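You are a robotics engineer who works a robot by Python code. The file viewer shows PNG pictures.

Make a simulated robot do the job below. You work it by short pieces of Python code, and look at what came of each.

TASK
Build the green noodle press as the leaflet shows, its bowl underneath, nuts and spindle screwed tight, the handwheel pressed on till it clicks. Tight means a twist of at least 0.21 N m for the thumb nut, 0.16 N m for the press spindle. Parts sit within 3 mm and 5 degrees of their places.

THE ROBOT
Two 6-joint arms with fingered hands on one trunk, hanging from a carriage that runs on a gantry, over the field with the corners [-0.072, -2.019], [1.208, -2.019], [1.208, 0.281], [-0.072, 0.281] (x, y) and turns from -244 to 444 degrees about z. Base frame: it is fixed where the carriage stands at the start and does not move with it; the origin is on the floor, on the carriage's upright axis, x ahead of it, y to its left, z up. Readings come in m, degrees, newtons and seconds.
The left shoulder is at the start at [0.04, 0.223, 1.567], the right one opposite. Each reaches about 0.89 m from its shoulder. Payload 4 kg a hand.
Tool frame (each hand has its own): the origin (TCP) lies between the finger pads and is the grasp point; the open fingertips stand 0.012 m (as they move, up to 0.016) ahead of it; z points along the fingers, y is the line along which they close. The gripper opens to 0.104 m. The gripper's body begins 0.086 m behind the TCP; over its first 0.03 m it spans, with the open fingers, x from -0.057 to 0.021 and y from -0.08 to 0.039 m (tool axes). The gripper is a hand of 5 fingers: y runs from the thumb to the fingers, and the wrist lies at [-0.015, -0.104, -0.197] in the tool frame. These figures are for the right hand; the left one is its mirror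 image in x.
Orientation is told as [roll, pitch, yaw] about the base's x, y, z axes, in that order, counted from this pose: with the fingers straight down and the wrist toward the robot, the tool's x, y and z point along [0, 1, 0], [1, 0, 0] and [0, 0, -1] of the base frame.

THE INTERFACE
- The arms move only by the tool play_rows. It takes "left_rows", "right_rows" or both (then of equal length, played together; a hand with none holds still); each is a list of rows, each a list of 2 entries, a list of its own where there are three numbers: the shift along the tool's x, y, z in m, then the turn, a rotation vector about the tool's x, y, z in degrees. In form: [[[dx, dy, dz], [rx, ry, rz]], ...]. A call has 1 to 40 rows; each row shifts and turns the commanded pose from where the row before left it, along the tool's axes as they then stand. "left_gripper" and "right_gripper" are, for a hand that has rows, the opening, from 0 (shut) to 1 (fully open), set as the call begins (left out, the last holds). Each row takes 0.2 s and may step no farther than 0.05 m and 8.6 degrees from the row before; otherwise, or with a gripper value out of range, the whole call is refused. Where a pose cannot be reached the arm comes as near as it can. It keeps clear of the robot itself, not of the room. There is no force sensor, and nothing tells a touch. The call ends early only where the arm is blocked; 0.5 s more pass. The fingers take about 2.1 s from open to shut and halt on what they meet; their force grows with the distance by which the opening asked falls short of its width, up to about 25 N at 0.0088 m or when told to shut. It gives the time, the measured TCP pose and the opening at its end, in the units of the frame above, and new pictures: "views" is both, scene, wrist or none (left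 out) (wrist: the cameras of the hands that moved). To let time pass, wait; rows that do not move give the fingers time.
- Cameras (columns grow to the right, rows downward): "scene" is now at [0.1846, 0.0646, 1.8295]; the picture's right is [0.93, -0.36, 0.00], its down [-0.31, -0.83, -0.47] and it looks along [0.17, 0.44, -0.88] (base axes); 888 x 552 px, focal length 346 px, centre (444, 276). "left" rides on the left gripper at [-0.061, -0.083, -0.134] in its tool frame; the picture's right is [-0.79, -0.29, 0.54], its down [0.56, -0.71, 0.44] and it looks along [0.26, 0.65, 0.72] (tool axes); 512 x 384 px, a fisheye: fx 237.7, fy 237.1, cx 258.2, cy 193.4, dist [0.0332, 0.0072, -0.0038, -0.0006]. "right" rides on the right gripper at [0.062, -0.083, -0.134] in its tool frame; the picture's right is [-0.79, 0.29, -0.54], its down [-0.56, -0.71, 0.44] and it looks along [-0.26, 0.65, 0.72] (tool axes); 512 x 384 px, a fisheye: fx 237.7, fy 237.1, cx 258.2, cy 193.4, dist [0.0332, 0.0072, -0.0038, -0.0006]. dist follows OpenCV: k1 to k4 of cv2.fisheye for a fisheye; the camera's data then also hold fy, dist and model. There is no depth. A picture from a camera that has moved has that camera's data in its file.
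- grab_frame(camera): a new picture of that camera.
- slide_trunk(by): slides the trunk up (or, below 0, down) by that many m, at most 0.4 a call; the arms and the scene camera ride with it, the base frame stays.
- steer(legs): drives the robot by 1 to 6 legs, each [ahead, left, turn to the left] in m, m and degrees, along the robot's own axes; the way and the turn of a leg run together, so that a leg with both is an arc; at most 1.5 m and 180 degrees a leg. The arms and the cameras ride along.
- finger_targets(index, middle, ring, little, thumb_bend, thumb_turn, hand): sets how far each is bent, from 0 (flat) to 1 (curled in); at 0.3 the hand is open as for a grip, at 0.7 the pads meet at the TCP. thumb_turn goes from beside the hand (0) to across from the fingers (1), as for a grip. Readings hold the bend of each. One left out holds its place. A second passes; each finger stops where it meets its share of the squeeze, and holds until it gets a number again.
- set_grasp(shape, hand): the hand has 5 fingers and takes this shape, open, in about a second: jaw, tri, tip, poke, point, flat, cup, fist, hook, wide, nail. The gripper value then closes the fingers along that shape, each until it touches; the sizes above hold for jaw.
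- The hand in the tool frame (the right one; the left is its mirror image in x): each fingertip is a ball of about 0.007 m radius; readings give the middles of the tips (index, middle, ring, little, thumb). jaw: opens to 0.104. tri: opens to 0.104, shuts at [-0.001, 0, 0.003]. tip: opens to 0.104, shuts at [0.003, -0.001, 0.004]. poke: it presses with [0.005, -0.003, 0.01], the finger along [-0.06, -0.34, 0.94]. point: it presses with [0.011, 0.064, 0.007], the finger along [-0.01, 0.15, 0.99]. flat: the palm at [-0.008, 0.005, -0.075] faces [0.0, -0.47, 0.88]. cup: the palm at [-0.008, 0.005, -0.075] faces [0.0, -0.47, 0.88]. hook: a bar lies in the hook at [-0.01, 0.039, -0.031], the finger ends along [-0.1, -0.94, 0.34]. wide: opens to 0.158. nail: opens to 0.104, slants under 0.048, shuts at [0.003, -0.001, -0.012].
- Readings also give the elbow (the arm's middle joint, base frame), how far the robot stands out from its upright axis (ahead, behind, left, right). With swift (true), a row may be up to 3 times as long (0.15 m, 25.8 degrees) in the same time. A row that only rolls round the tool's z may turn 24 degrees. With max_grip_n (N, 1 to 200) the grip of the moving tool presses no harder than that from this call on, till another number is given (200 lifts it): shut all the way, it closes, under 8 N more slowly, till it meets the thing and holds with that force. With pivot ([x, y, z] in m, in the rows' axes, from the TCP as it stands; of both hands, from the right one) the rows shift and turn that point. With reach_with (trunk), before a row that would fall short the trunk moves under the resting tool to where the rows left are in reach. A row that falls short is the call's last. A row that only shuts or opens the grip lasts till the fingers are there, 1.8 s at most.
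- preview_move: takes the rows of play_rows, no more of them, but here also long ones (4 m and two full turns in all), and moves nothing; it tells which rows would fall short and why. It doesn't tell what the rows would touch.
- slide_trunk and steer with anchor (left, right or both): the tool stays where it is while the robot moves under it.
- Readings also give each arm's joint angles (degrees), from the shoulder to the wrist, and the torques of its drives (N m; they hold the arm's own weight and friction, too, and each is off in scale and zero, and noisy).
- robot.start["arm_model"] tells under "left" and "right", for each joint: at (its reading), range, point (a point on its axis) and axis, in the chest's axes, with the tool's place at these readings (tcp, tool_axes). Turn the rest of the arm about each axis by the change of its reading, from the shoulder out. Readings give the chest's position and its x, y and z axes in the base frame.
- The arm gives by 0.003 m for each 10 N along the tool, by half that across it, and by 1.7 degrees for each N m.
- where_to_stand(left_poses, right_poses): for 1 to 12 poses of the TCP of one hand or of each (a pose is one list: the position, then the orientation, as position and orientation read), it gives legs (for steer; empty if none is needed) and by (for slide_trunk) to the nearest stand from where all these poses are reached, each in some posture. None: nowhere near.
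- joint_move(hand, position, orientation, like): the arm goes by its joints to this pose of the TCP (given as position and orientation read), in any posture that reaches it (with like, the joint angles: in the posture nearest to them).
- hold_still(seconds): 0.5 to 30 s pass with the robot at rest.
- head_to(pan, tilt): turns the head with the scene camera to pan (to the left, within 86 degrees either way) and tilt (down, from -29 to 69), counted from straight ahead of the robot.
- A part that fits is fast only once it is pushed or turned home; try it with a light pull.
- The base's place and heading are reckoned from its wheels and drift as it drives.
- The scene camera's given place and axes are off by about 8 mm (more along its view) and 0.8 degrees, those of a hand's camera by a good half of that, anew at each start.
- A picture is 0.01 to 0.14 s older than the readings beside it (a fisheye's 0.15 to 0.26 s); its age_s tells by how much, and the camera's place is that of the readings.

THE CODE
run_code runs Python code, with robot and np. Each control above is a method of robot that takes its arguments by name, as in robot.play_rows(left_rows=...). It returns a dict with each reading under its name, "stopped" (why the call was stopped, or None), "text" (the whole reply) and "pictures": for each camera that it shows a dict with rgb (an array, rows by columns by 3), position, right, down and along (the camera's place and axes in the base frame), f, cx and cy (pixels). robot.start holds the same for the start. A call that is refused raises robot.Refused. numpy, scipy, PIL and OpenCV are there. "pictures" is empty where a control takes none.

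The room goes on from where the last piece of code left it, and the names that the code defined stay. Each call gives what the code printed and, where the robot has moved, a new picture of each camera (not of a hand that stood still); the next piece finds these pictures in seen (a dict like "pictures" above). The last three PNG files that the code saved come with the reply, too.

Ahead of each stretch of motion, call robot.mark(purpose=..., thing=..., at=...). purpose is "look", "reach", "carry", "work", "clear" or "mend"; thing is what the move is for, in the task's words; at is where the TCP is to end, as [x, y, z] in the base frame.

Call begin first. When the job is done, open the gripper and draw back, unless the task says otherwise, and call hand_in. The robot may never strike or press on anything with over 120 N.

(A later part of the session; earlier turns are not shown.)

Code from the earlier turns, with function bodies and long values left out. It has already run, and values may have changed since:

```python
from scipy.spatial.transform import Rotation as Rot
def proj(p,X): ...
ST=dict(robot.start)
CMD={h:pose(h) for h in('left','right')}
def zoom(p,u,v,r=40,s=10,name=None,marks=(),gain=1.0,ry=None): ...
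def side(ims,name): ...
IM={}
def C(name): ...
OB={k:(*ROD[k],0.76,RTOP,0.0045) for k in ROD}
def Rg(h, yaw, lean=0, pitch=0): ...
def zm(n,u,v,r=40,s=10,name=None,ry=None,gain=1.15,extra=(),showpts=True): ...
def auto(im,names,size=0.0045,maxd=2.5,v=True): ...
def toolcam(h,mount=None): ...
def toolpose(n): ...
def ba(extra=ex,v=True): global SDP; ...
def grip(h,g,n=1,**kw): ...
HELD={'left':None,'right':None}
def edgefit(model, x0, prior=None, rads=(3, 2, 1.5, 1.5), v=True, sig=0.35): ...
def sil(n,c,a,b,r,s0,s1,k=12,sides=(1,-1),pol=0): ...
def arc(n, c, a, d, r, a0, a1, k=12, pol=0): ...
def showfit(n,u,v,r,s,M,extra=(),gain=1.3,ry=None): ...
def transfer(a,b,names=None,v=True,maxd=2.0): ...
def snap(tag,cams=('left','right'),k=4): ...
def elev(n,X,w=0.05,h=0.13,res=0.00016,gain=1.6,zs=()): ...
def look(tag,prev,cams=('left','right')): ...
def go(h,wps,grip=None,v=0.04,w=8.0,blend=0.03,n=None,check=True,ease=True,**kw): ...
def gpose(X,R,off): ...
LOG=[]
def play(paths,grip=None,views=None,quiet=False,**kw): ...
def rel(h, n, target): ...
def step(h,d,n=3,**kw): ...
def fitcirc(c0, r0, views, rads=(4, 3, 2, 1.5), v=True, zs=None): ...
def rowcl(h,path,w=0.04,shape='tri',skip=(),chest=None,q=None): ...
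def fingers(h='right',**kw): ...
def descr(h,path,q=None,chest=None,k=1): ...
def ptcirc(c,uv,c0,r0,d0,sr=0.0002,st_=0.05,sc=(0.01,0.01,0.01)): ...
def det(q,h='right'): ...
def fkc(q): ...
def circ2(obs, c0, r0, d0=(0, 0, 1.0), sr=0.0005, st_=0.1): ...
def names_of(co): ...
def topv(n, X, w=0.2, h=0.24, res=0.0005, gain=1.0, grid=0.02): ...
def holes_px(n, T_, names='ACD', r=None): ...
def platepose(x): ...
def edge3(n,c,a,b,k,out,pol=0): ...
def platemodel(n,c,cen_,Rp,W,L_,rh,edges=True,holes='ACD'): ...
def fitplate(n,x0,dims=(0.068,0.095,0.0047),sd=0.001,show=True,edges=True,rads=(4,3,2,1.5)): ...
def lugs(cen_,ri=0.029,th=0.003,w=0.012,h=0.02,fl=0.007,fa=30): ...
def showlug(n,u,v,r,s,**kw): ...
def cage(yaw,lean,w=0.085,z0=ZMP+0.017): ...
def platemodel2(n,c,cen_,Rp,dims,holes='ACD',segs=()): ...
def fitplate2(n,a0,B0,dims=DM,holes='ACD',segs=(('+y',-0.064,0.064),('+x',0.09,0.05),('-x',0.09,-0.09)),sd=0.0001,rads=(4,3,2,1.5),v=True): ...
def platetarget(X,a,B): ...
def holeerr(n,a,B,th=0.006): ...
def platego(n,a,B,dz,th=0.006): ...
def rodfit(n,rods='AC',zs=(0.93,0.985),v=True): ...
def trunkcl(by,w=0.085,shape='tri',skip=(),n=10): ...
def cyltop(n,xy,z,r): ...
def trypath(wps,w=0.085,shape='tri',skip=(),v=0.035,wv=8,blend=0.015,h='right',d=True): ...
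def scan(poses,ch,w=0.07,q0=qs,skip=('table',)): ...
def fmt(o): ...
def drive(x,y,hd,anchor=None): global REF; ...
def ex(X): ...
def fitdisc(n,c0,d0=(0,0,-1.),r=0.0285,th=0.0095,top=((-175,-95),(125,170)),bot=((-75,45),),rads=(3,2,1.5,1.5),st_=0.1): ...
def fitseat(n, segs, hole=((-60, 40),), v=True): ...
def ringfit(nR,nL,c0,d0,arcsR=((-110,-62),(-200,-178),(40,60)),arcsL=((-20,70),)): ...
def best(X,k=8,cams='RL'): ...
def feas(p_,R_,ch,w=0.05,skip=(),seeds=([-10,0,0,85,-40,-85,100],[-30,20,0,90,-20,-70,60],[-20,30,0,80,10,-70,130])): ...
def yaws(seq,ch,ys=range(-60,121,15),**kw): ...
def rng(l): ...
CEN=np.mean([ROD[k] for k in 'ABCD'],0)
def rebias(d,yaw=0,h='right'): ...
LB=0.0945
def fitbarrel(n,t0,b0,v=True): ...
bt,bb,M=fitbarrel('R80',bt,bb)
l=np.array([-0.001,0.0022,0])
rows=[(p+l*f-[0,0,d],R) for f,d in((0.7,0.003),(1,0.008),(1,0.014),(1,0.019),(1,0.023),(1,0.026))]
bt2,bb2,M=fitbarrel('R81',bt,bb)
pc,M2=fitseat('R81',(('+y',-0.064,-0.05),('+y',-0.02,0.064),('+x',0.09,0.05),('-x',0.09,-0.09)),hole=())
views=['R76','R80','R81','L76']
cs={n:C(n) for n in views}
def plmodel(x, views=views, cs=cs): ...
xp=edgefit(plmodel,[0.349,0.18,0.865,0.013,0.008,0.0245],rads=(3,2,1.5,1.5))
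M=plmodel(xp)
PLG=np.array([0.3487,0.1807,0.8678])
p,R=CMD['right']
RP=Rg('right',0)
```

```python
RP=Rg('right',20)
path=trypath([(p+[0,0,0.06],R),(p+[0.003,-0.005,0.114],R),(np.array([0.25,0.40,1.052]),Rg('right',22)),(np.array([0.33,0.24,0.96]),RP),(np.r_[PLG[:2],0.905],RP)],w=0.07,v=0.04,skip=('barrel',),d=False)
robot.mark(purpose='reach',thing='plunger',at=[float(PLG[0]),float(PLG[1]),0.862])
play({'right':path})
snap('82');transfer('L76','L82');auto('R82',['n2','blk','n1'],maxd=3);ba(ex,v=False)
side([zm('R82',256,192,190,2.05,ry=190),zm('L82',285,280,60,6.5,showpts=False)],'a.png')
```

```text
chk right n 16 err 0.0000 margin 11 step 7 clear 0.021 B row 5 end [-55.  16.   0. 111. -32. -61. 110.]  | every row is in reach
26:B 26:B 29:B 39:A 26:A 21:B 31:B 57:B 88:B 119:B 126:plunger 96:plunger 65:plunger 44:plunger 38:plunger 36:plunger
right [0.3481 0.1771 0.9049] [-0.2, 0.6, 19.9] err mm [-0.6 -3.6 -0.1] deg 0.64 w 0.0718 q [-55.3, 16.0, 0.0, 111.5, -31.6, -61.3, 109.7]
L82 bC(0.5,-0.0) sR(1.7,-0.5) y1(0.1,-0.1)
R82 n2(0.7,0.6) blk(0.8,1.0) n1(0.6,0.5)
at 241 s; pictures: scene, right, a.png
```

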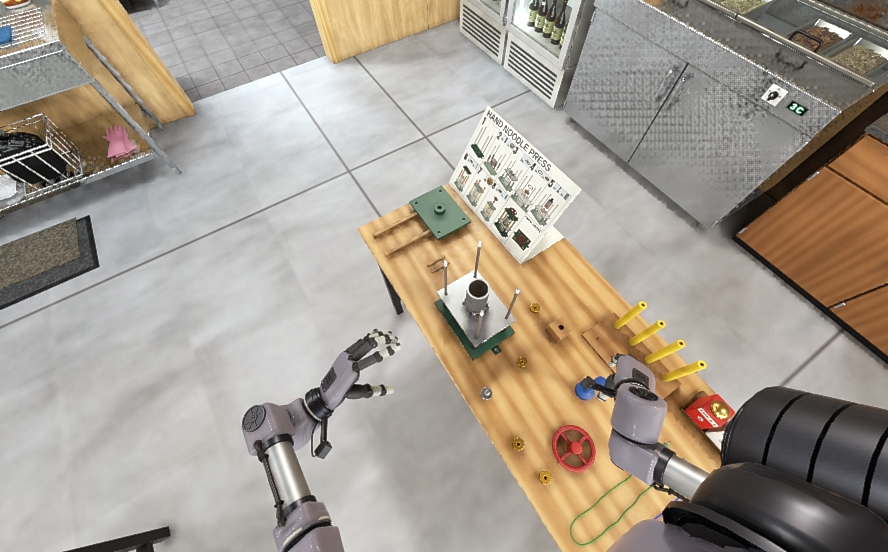

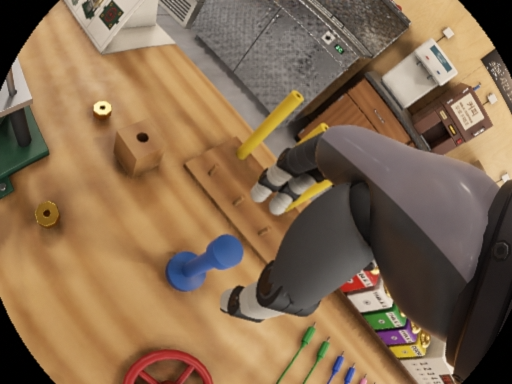

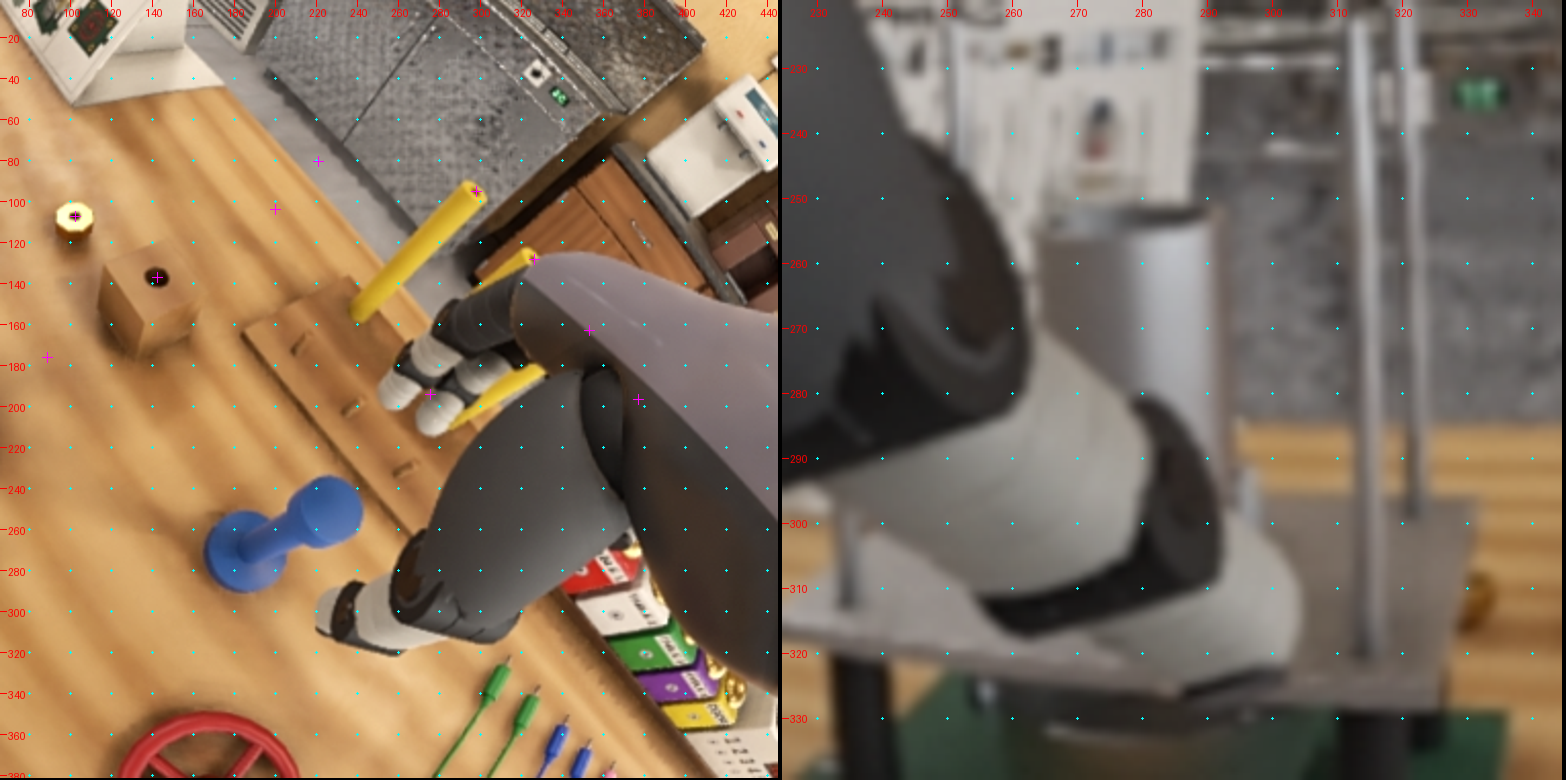

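```python
def fitplg(n,t0,b0=None,LP=0.1268,v=True,st=0.003,sz=0.003):
    tc=toolcam('right');b0=t0+[0,0,LP] if b0 is None else b0
    def parts(x):
        t=x[:3];d=np.r_[x[3:5]-t[:2],0];d[2]=np.sqrt(LP**2-d@d);return t,t+d
    def model(x):
        t,b=parts(x);d=(b-t)/LP
        return arc(n,tc,t,-d,x[5],-175,-95,10)+arc(n,tc,t,-d,x[5],-80,40,12)+arc(n,tc,t,-d,x[5],150,175,6)+sil(n,tc,t+d*0.05,t+d*0.09,x[6],0,1,8)+arc(n,tc,b,-d,x[7],-80,80,18)+arc(n,tc,b-d*0.0155,-d,x[7],-120,-95,6)
    x=edgefit(model,np.r_[t0,b0[:2],0.0135,0.0082,0.024],prior=lambda y:np.r_[(y[:3]-t0)/[st,st,sz],(y[5:]-[0.0135,0.0082,0.024])/0.0003],rads=(3,2,1.5,1.5),v=v);return (*parts(x),model(x))
p,R=toolpose('R82');t0=R.T@(PLG-p);pt,pb,M=fitplg('R82',t0,R.T@(PLG-[0,0,0.1268]-p),sz=0.0006);print(t0,p+R@pt,p+R@pb)
showfit('R82',205,260,45,8.6,M).save('a.png')
PLG=p+R@pt
tg=rel('right','R82',gpose(PLG,RP,[0,-0.001,-0.0055]))
go('right',[(tg[0]+[0,0,0.02],tg[1]),tg],grip=0.46,v=0.016,blend=0.006,max_grip_n=12)
snap('83');pt,pb,M=fitplg('R83',np.array([0,-0.001,-0.0055]),sz=0.001);print(ST['right_fingertips']);showfit('R83',225,250,60,6.5,M).save('b.png')
```

```text
fit mm [ 2.36  2.22 37.45  2.45  3.9  13.86  8.51 24.29] sd [0.24 0.33 0.58 0.22 0.23 0.12 0.14 0.14] rms 0.72
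[0.0026 0.0025 0.0377] [0.3485 0.1803 0.8681] [0.3489 0.1803 0.7413]
right [0.3491 0.182  0.864 ] [-0.3, -0.1, 19.9] err mm [-1.5 -1.8  2. ] deg 0.69 w 0.0469 q [-50.1, 13.6, 0.0, 101.4, -34.9, -56.3, 111.4]
fit mm [ 0.41 -2.98 -5.46 -0.07 -2.06 13.44  8.4  24.06] sd [0.44 0.57 0.86 0.26 0.29 0.15 0.11 0.14] rms 0.66
[[0.0083, 0.0305, 0.0045], [-0.0102, 0.0301, 0.0039], [-0.026, -0.0075, -0.0559], [-0.042, -0.0093, -0.0621], [0.0005, -0.032, 0.003]]
at 242 s; pictures: scene, right, a.png, b.png
```

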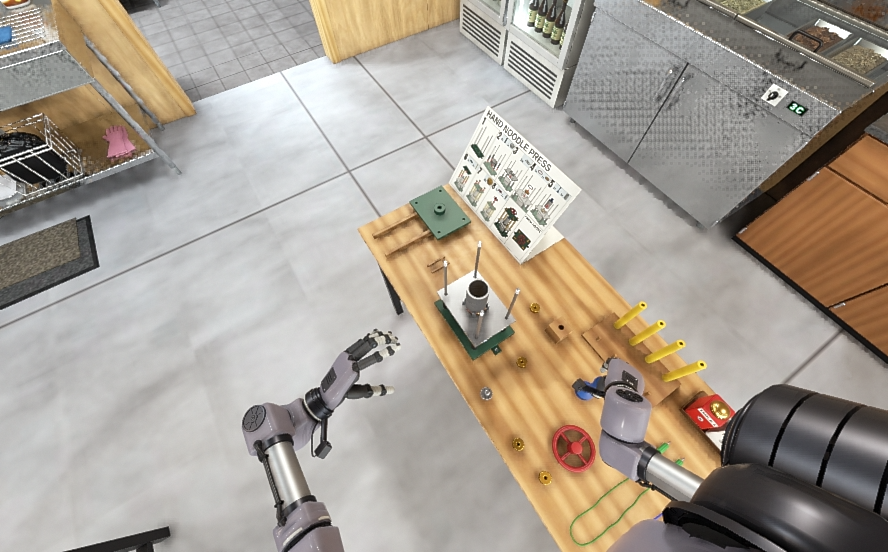

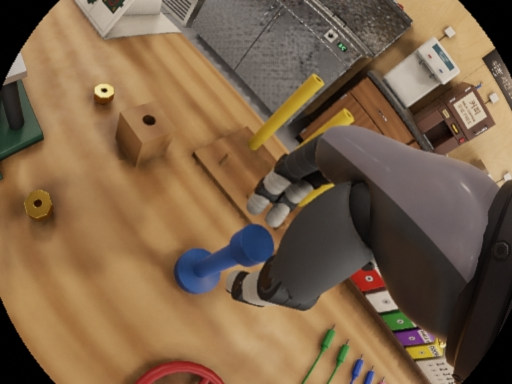

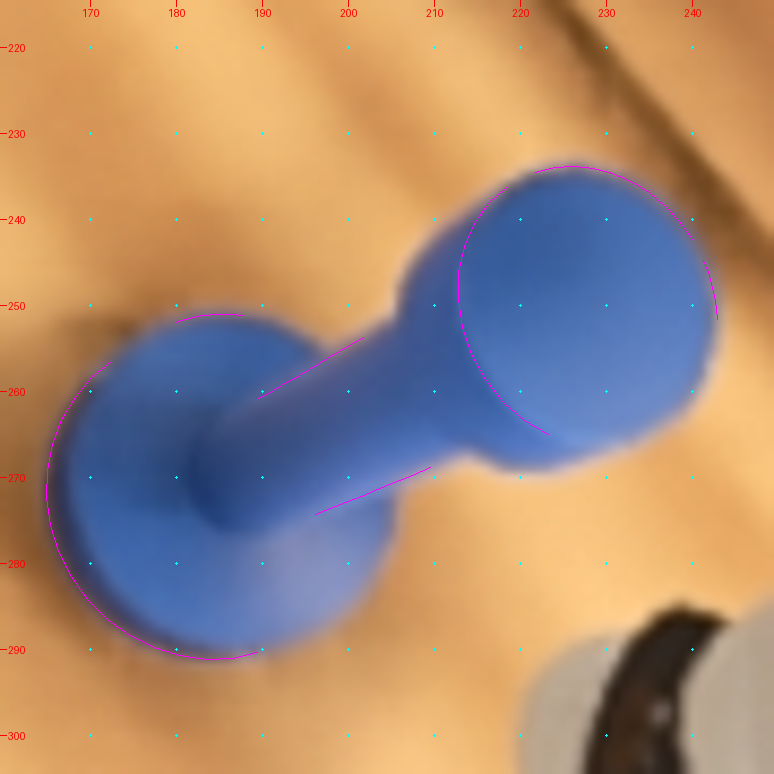

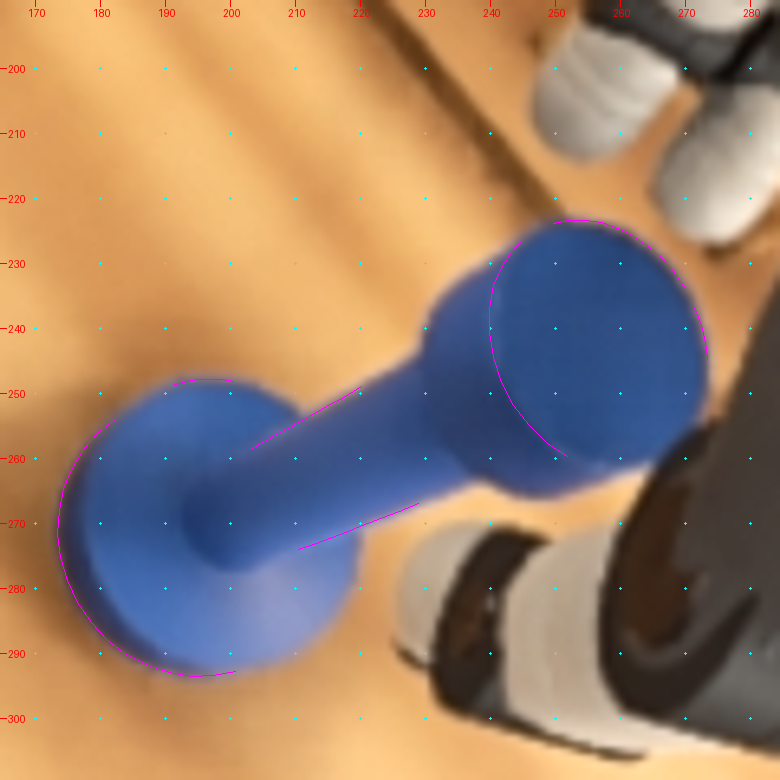

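```python
grip('right',0.0,n=1,max_grip_n=10)
robot.mark(purpose='carry',thing='plunger',at=[float(CEN[0]),float(CEN[1]),0.969])
step('right',[0,0,0.03],3);print(ST['right_fingertips'],ST['right_grip_width'])
snap('84');pt,pb,M=fitplg('R84',pt,sz=0.001);showfit('R84',225,250,60,6.5,M).save('b.png');print(pt,pb)
OB.pop('plunger');OB.pop('plgdisc')
HELD['right']=np.array([[pb[0]+0.018*np.cos(a),pb[1]+0.018*np.sin(a),pb[2]-0.007,0.008] for a in np.linspace(0,6.28,12)]+[[*(pb+(pt-pb)*f),0.01] for f in np.linspace(0.1,0.9,8)])
RQ=Rg('right',24);tg=gpose(np.r_[CEN,0.956],RQ,pb);print(tg[0])
path=trypath([(np.array([0.335,0.22,0.97]),RP),(np.array([0.235,0.35,1.07]),RQ),(tg[0]+[0,-0.08,0.006],RQ),tg],w=0.03,v=0.04)
```

```text
w 0.0194 tips [[0.0067, 0.0143, 0.0052], [-0.0103, 0.0157, 0.0042], [-0.0261, -0.0068, -0.0544], [-0.042, -0.0093, -0.0621], [0.0, -0.0222, 0.0033]] bend [0.63, 0.64, 0.95, 0.96, 0.6, 1.0] t 243.5
right [0.3513 0.1823 0.8933] [-0.3, -0.1, 19.9] err mm [ 0.7 -1.5  1.3] deg 0.69 w 0.0181 q [-53.6, 15.6, 0.0, 108.5, -32.7, -60.2, 110.3]
[[0.0067, 0.0143, 0.0052], [-0.0103, 0.0157, 0.0042], [-0.0267, -0.0057, -0.0659], [-0.0431, -0.0079, -0.0704], [-0.0009, -0.0197, 0.0033]] 0.0181
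fit mm [-0.13 -2.23 -5.54 -2.82 -2.96 13.36  8.53 24.05] sd [0.44 0.56 0.85 0.26 0.29 0.14 0.11 0.14] rms 0.8
[-0.0001 -0.0022 -0.0055] [-0.0028 -0.003   0.1212]
[0.219  0.5205 1.0772]
chk right n 14 err 0.0000 margin 12 step 9 clear 0.056 B row 9 end [   9.   -1.    0.  105.  -37. -100.   65.] held 0.009 barrel row 13 | every row is in reach
142:wheel 157:blk 180:blk 172:B 141:B 114:B 91:B 74:B 56:B 55:B 61:B 74:A 76:D 73:D
[0.348 0.19  0.906] [ 0. -1. 20.] [-54.  16. 111. -32. -62. 109.]
[0.342 0.203 0.934] [ 0. -0. 20.] [-54.  17. 117. -30. -67. 106.]
[0.334 0.221 0.969] [ 0. -0. 20.] [-53.  18. 124. -27. -74. 103.]
[0.314 0.247 0.991] [ 0.  0. 21.] [-48.  14. 128. -28. -80.  95.]
[0.294 0.274 1.011] [ 0.  0. 22.] [-41.   9. 131. -30. -86.  86.]
[0.273 0.301 1.032] [ 0.  0. 22.] [-34.   4. 132. -33. -90.  77.]
[0.252 0.327 1.053] [ 0.  0. 23.] [-27.  -2. 132. -37. -94.  69.]
[0.234 0.357 1.071] [ 0.  0. 24.] [-19.  -6. 131. -41. -97.  63.]
[0.227 0.395 1.077] [ 0.  0. 24.] [ -11.   -5.  126.  -41. -100.   61.]
[0.22  0.434 1.082] [ 0.  0. 24.] [  -4.   -5.  120.  -41. -101.   61.]
[0.219 0.473 1.081] [ 0.  0. 24.] [   2.   -3.  114.  -39. -101.   62.]
[0.219 0.505 1.078] [ 0.  0. 24.] [   6.   -1.  108.  -38. -101.   64.]
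[0.219 0.517 1.077] [ 0.  0. 24.] [   8.   -1.  105.  -37. -100.   64.]
[0.219 0.521 1.077] [ 0.  0. 24.] [   9.   -1.  105.  -37. -100.   65.]
at 245 s; pictures: scene, right, b.png
```

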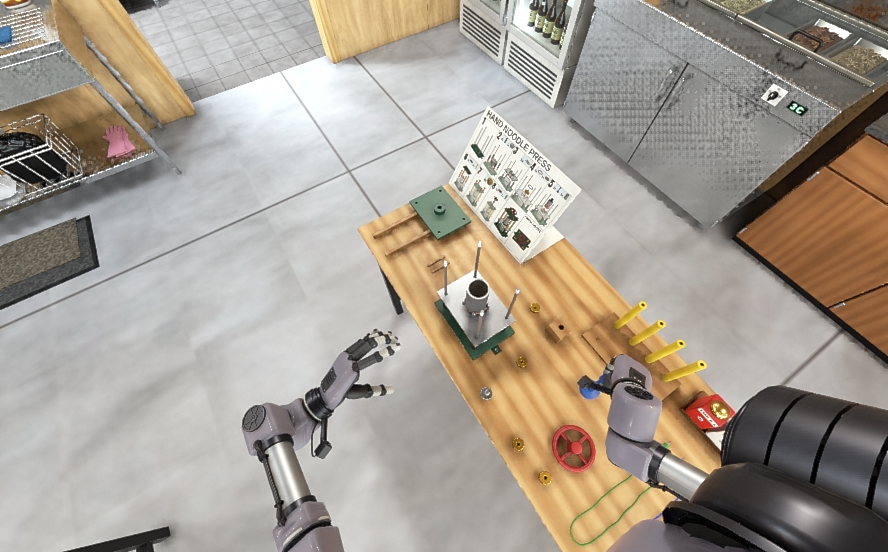

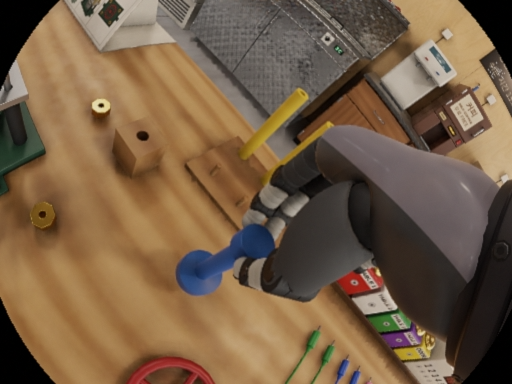

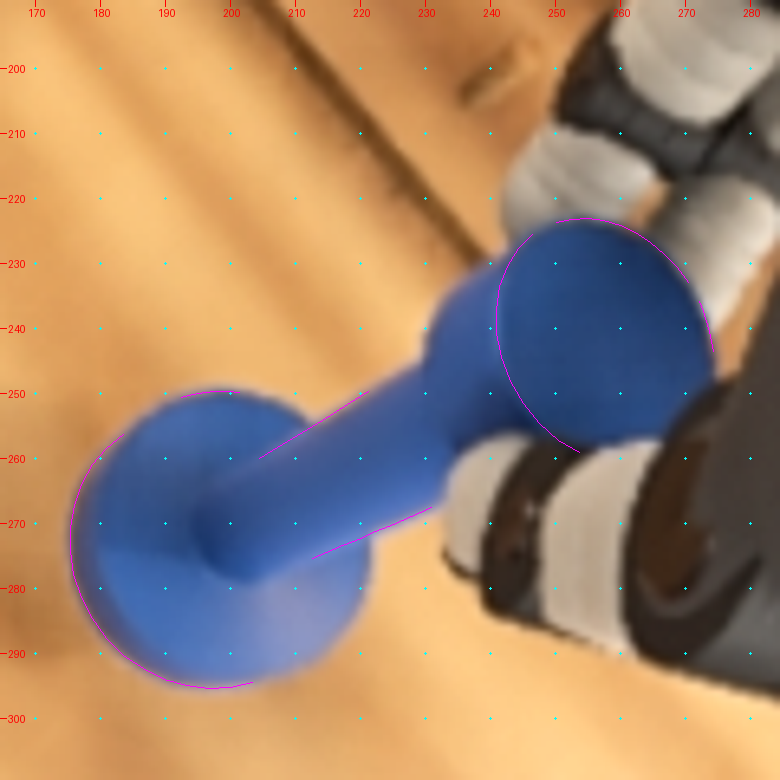

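```python
def upright(R,d):
    # R turned the least so that the tool vector d points straight down
    a=R@d/np.linalg.norm(d);w=np.cross(a,[0,0,-1.]);s=np.linalg.norm(w)
    return Rot.from_rotvec(w/max(s,1e-9)*np.arcsin(s)).as_matrix()@R
RQ=upright(Rg('right',24),pb-pt);tg=gpose(np.r_[CEN,0.956],RQ,pb)
path=trypath([(np.array([0.335,0.22,0.97]),RP),(np.array([0.226,0.345,1.07]),RQ),(tg[0]+[0,-0.08,0.006],RQ),tg],w=0.03,v=0.038,d=False)
play({'right':path})
snap('85');auto('R85',['gA','gB','gC','gD','boss','n2'],maxd=3);ba(ex,v=False);p,R=toolpose('R85')
pt,pb,M=fitplg('R85',pt,pb,sz=0.0005,st=0.001);pc,M2=fitseat('R85',(('+y',-0.064,-0.05),('+y',-0.02,0.064),('+x',0.09,0.06),('-x',0.09,-0.09)),hole=())
xb,M3=fitcirc(np.r_[CEN,0.9455],0.029,[('R85',-70,70)],rads=(2,1.5),zs=0.0005)
print('plate',pc,'diff',(p+R@pb-pc)*1e3,'tilt',np.degrees((R@(pt-pb))[:2]/0.1268),p+R@pb-xb[:3])
side([showfit('R85',190,270,55,7.1,M+M2+M3),zm('L85',280,235,45,8.6,showpts=False)],'a.png')
```

```text
chk right n 15 err 0.0000 margin 11 step 8 clear 0.056 B row 10 end [  8.  -1.   0. 106. -37. -99.  65.] held 0.009 barrel row 14 | every row is in reach
141:wheel 156:blk 176:blk 180:B 152:B 126:B 104:B 89:B 72:B 57:B 56:B 61:B 73:A 77:D 75:D
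right [0.2229 0.5167 1.0771] [0.8, -0.1, 23.7] err mm [ 3.5 -1.2 -0.2] deg 0.56 w 0.0182 q [7.7, -0.4, 0.0, 105.8, -36.7, -100.0, 65.2]
R85 gA(-1.0,-1.0) gB(-1.0,-0.8) gC(-0.9,-0.7) gD(-0.7,-0.8) boss(-0.9,-0.8) n2(-1.2,-0.4)
fit mm [ 0.19 -2.9  -5.5  -0.92 -2.34 13.58  8.61 24.18] sd [0.25 0.32 0.45 0.21 0.19 0.12 0.1  0.13] rms 0.79
fit mm [-0.34  0.85  0.26 -0.07 22.  ] sd [0.13 0.28 1.18 0.16 0.3 ] rms 0.52
fit mm [218.29 516.8  945.5   25.77] sd [0.72 0.39 0.5  0.63] rms 0.96
plate [0.2171 0.5176 0.8381] diff [  4.1032  -2.9737 117.6959] tilt [-0.2683 -0.3405] [ 0.0029 -0.0022  0.0103]
at 248 s; pictures: scene, right, a.png
```

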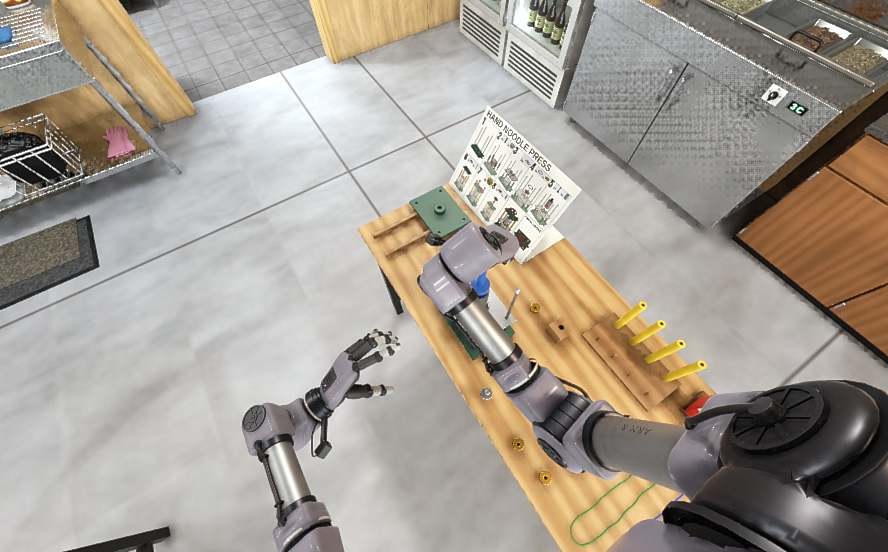

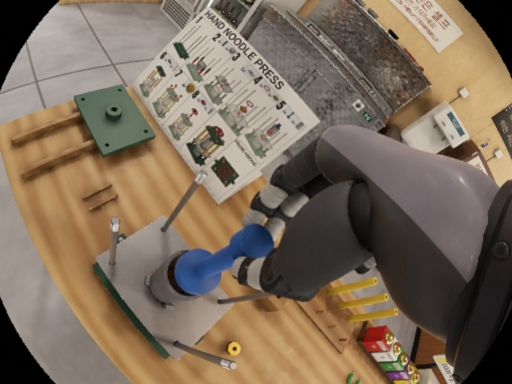

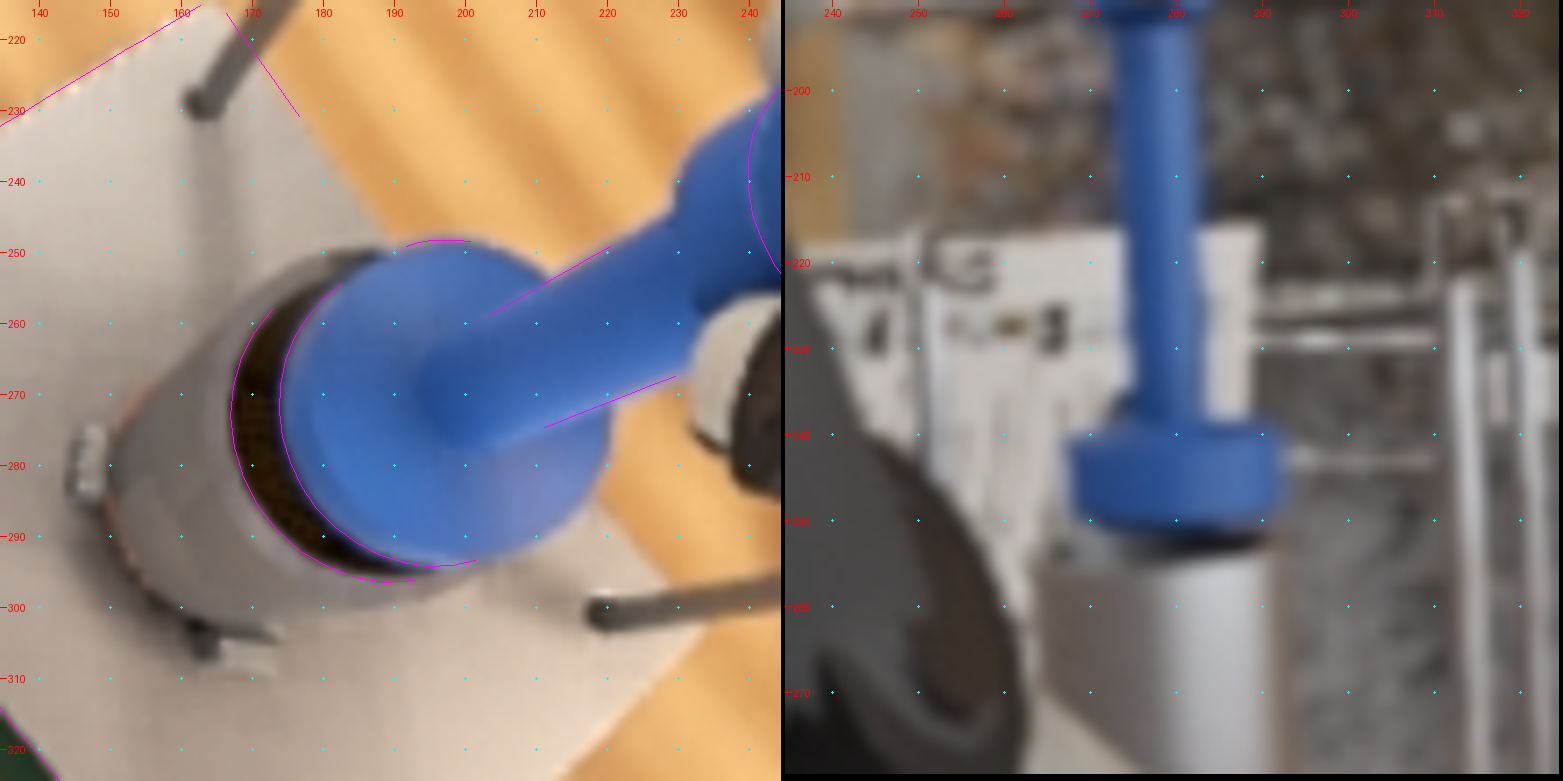

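```python
def boreerr(n,pt,pb):
    p,R=toolpose(n);pt,pb,M=fitplg(n,pt,pb,sz=0.0004,st=0.001,v=False);c=C(n)
    def model(x): return arc(n,c,np.r_[x[:2],0.9455],np.array([0,0,1.]),0.0251,-65,65,16,pol=1)
    x=edgefit(model,CEN,rads=(2,1.5),v=False);e=p+R@pb-np.r_[x,0.9455];print('bore',x,'err',e*1e3,'tilt',np.degrees((R@(pt-pb))[:2]/0.1268));return e,pt,pb,M+model(x)
e,pt,pb,M=boreerr('R85',pt,pb)
step('right',-e+[0,0,0.0035],2)
look('86','85',cams=('right',));snap('86',cams=('left',));e,pt,pb,M=boreerr('R86',pt,pb)
side([showfit('R86',190,270,40,9.7,M),zm('L86',280,250,25,15.5,showpts=False)],'a.png')
```

```text
bore [0.2177 0.5174] err [ 3.4922 -2.7172 10.3176] tilt [-0.3159 -0.3429]
right [0.2175 0.5209 1.0707] [0.8, -0.1, 23.7] err mm [1.6 0.3 0.2] deg 0.56 w 0.0182 q [7.9, -1.1, 0.0, 104.3, -37.3, -98.8, 65.9]
bore [0.2172 0.5172] err [-0.4006  2.3864  4.3475] tilt [-0.6041 -0.2625]
at 249 s; pictures: scene, right, a.png
```

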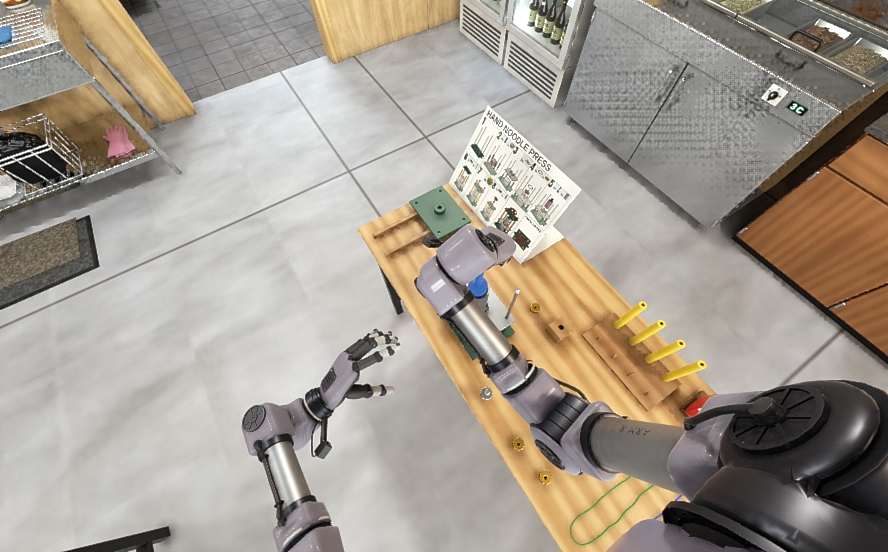

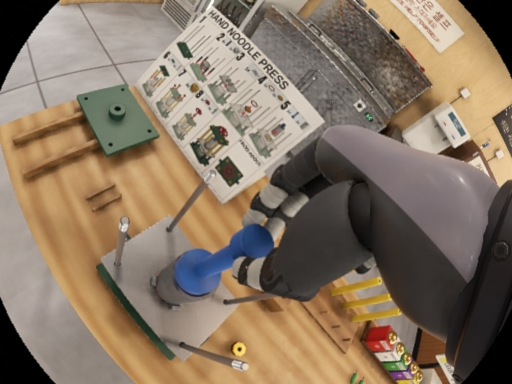

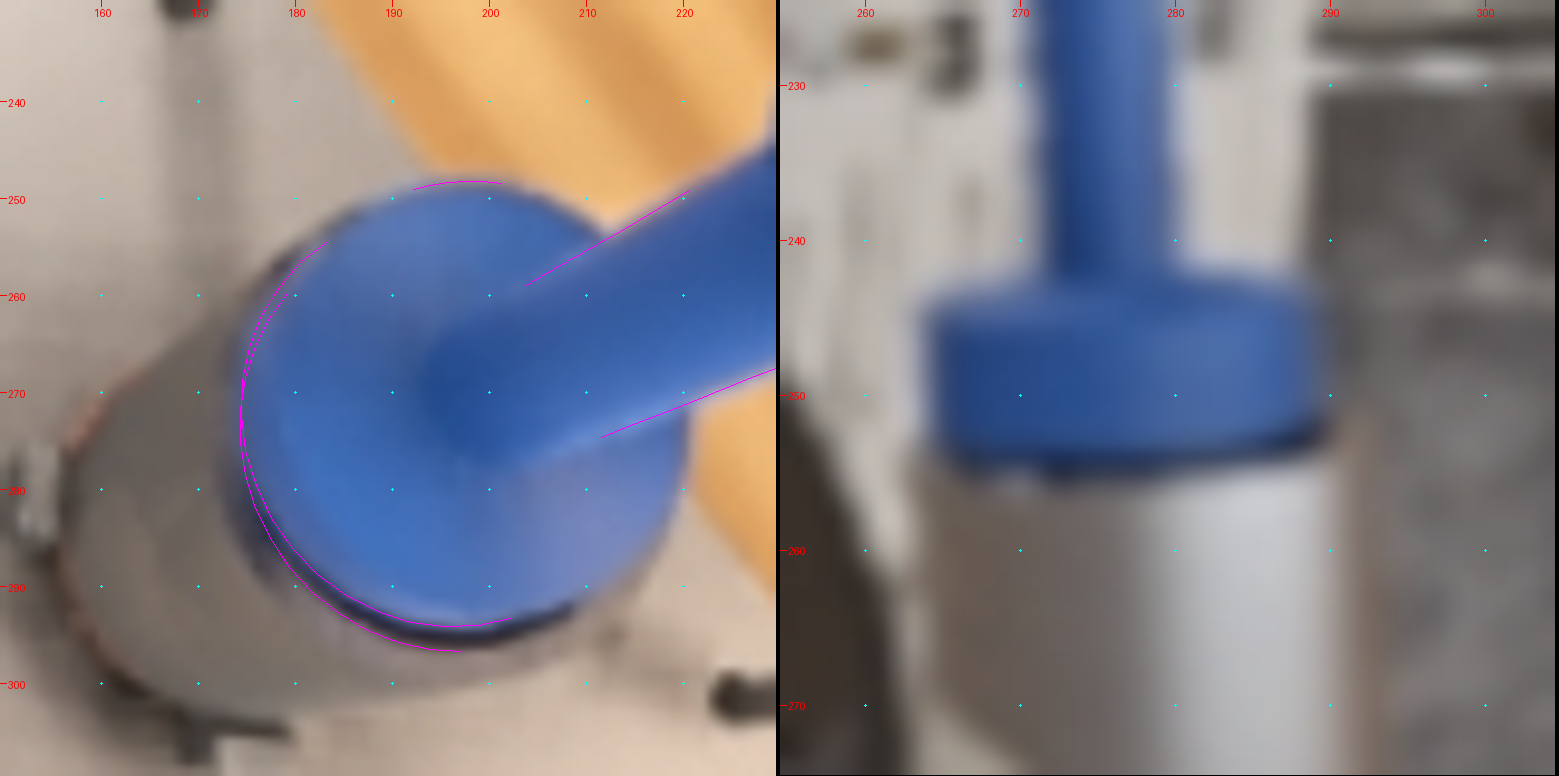

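```python
step('right',[0.0003,-0.0021,-0.0022],2)
look('87','86',cams=('right',));snap('87',cams=('left',));e,pt,pb,M=boreerr('R87',pt,pb)
side([showfit('R87',190,270,40,9.7,M),zm('L87',280,250,25,15.5,showpts=False)],'a.png')
```

```text
right [0.2193 0.5182 1.0685] [0.8, -0.1, 23.7] err mm [ 3.1 -0.3  0.2] deg 0.56 w 0.0182 q [7.4, -1.0, 0.0, 104.5, -37.1, -98.5, 66.1]
bore [0.2173 0.5174] err [0.8183 0.7383 1.6115] tilt [-0.7115 -0.4179]
at 250 s; pictures: scene, a.png
```

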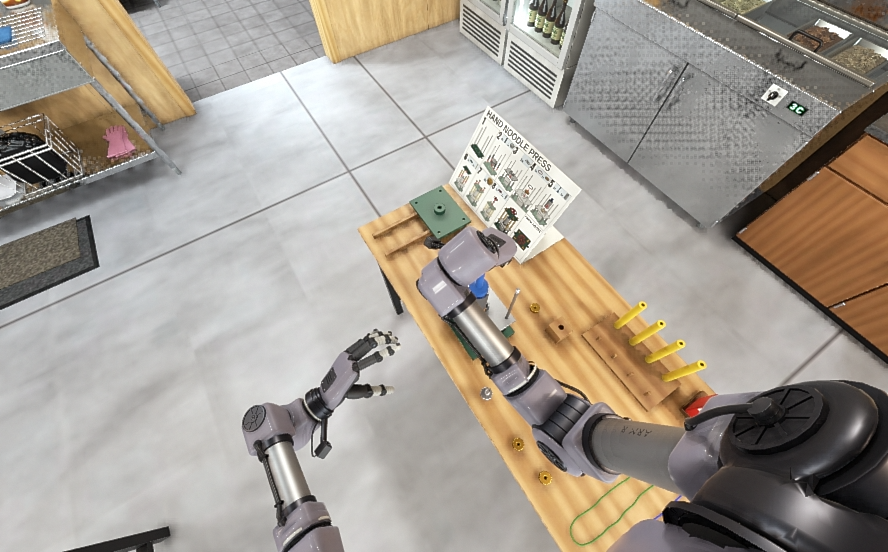

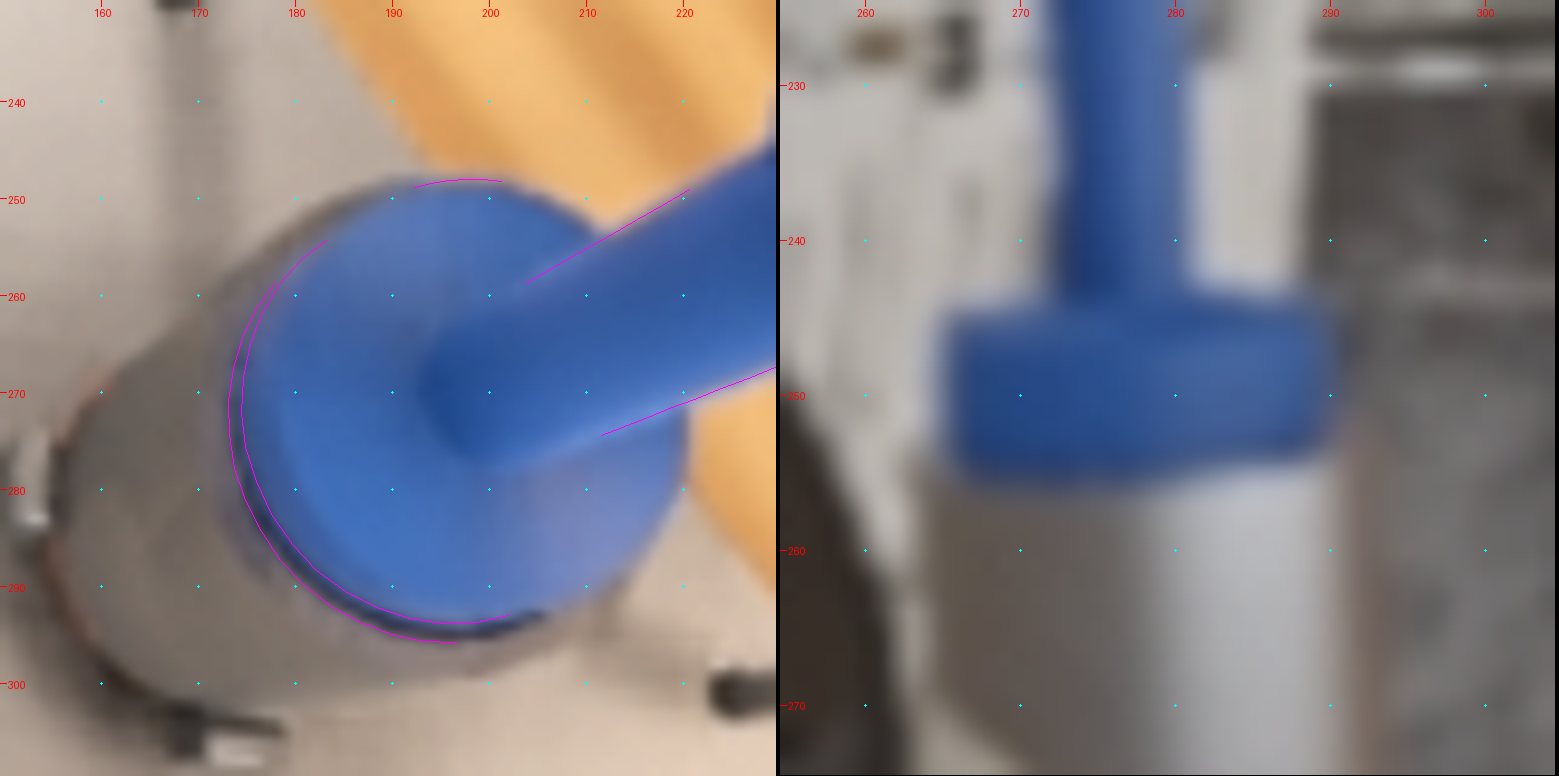

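```python
p,R=CMD['right'];l=np.array([-0.0007,-0.0006,0])
play({'right':[(p+l-[0,0,d],R) for d in(0.0005,0.003,0.007,0.0115)]});print(ST['right_joint torques'],LOG[-2]['tq'])
snap('88');side([zm('R88',205,260,55,7.1,showpts=False),zm('L88',280,250,25,15.5,showpts=False)],'a.png')
```

```text
right [0.2167 0.5177 1.056 ] [0.7, -0.2, 23.7] err mm [ 1.2 -0.2 -0.8] deg 0.61 w 0.0172 q [6.8, -1.2, 0.0, 102.9, -37.1, -96.8, 67.3]
[9.51, 1.86, -0.15, 7.43, -1.42, 0.48, 0.25] [11.02  0.75 -0.52  7.19 -1.56  0.53  0.27]
at 251 s; pictures: scene, right, a.png
```

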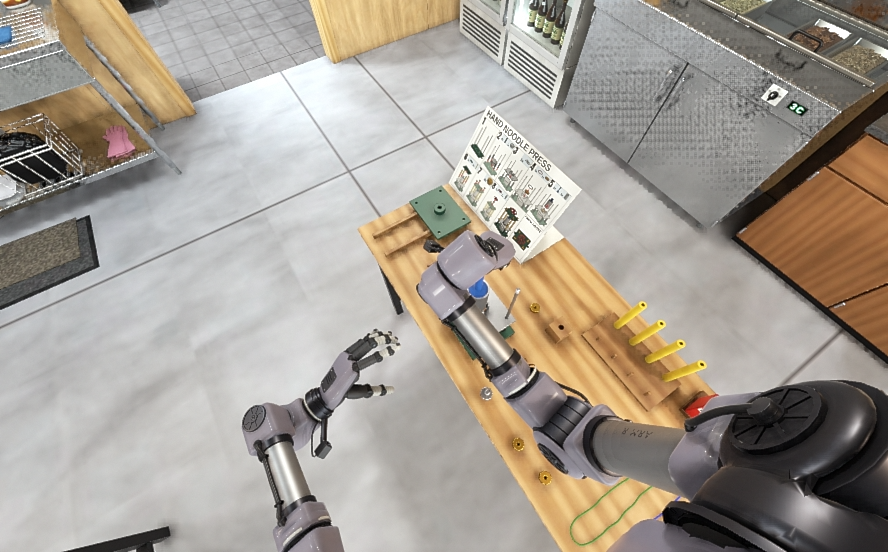

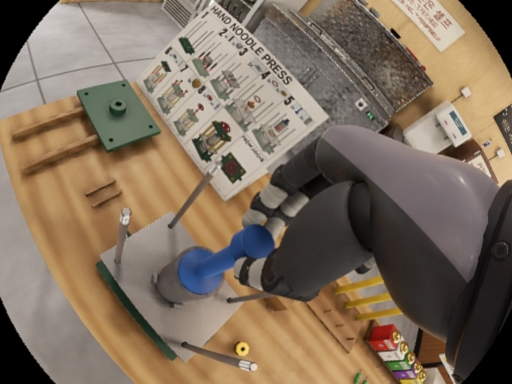

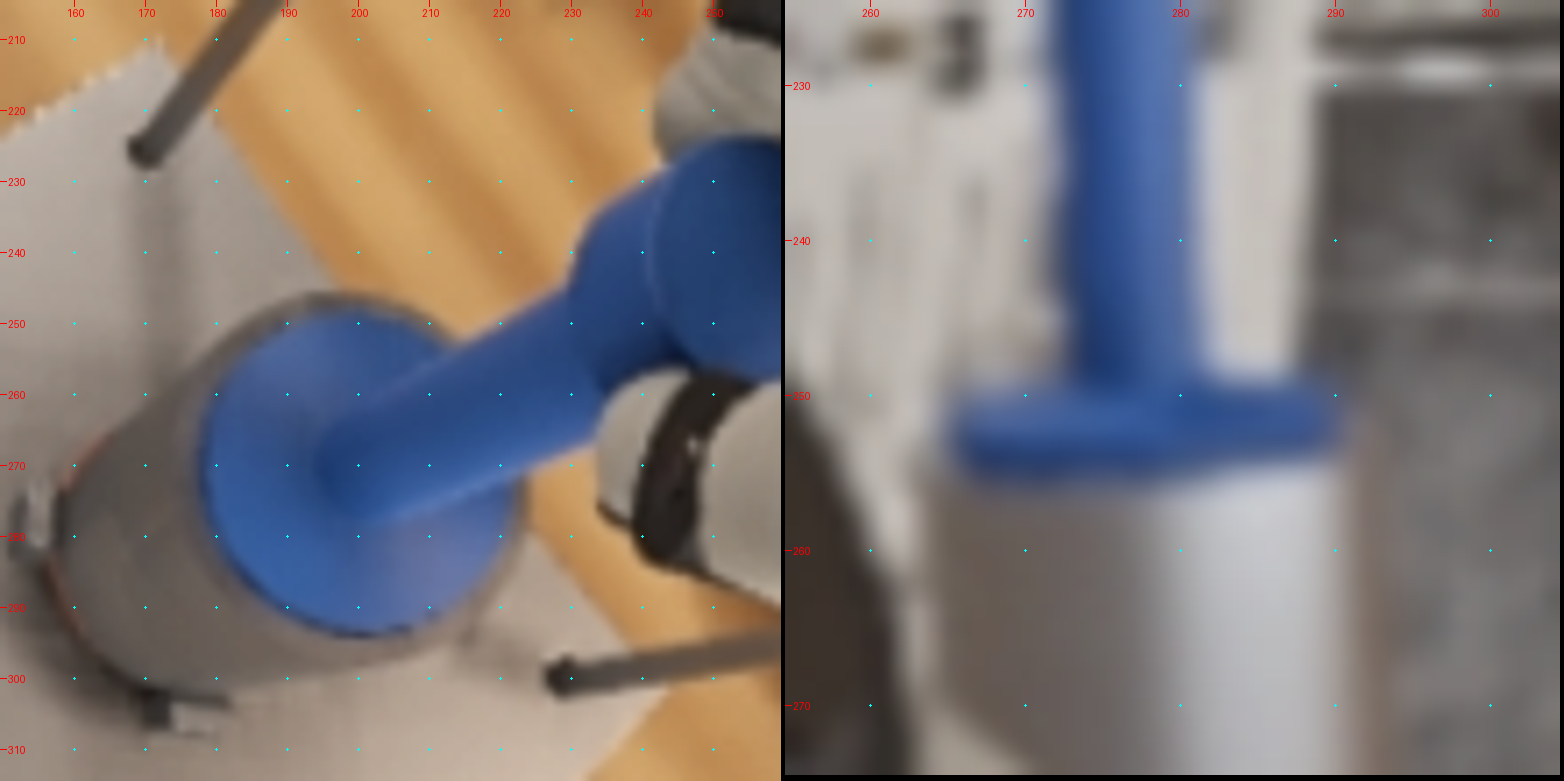

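```python
p,R=CMD['right']
play({'right':[(p+[0.0006*f,0,-0.0875*f],R) for f in(0.08,0.24,0.42,0.6,0.76,0.88,0.96,1)]});print(ST['right_joint torques'],LOG[-2]['tq'],ST['right_fingertips'])
snap('89');auto('R89',['gA','gB','gC','gD','boss','n2'],maxd=3);transfer('L82','L89');ba(ex,v=False);p,R=toolpose('R89');print(p,p+R@pt)
side([zm('R89',225,250,70,5.5,showpts=False),elev('L89',np.r_[CEN,0.94],w=0.1,h=0.12)],'a.png')
```

```text
right [0.2179 0.516  0.9705] [1.2, -0.1, 23.7] err mm [ 1.8 -1.9  1.2] deg 0.38 w 0.0178 q [3.0, -1.1, 0.0, 91.2, -36.8, -84.0, 76.9]
[7.86, 0.24, -0.47, 5.7, -0.83, 0.12, 0.35] [ 9.51  1.86 -0.15  7.43 -1.42  0.48  0.25] [[0.0075, 0.0146, 0.0034], [-0.0103, 0.0157, 0.0042], [-0.0266, -0.0046, -0.066], [-0.0427, -0.0074, -0.0707], [0.0001, -0.02, 0.0029]]
R89 gA(0.6,0.2) gB(0.5,0.2) gC(0.4,0.2) gD(0.5,0.2) boss(0.6,0.1) n2(0.6,0.3)
L89 bC(1.0,0.2) sR(-0.0,0.4) y1(1.2,-0.6)
[0.217  0.5165 0.9713] [0.214  0.5155 0.9769]
at 253 s; pictures: scene, right, a.png
```

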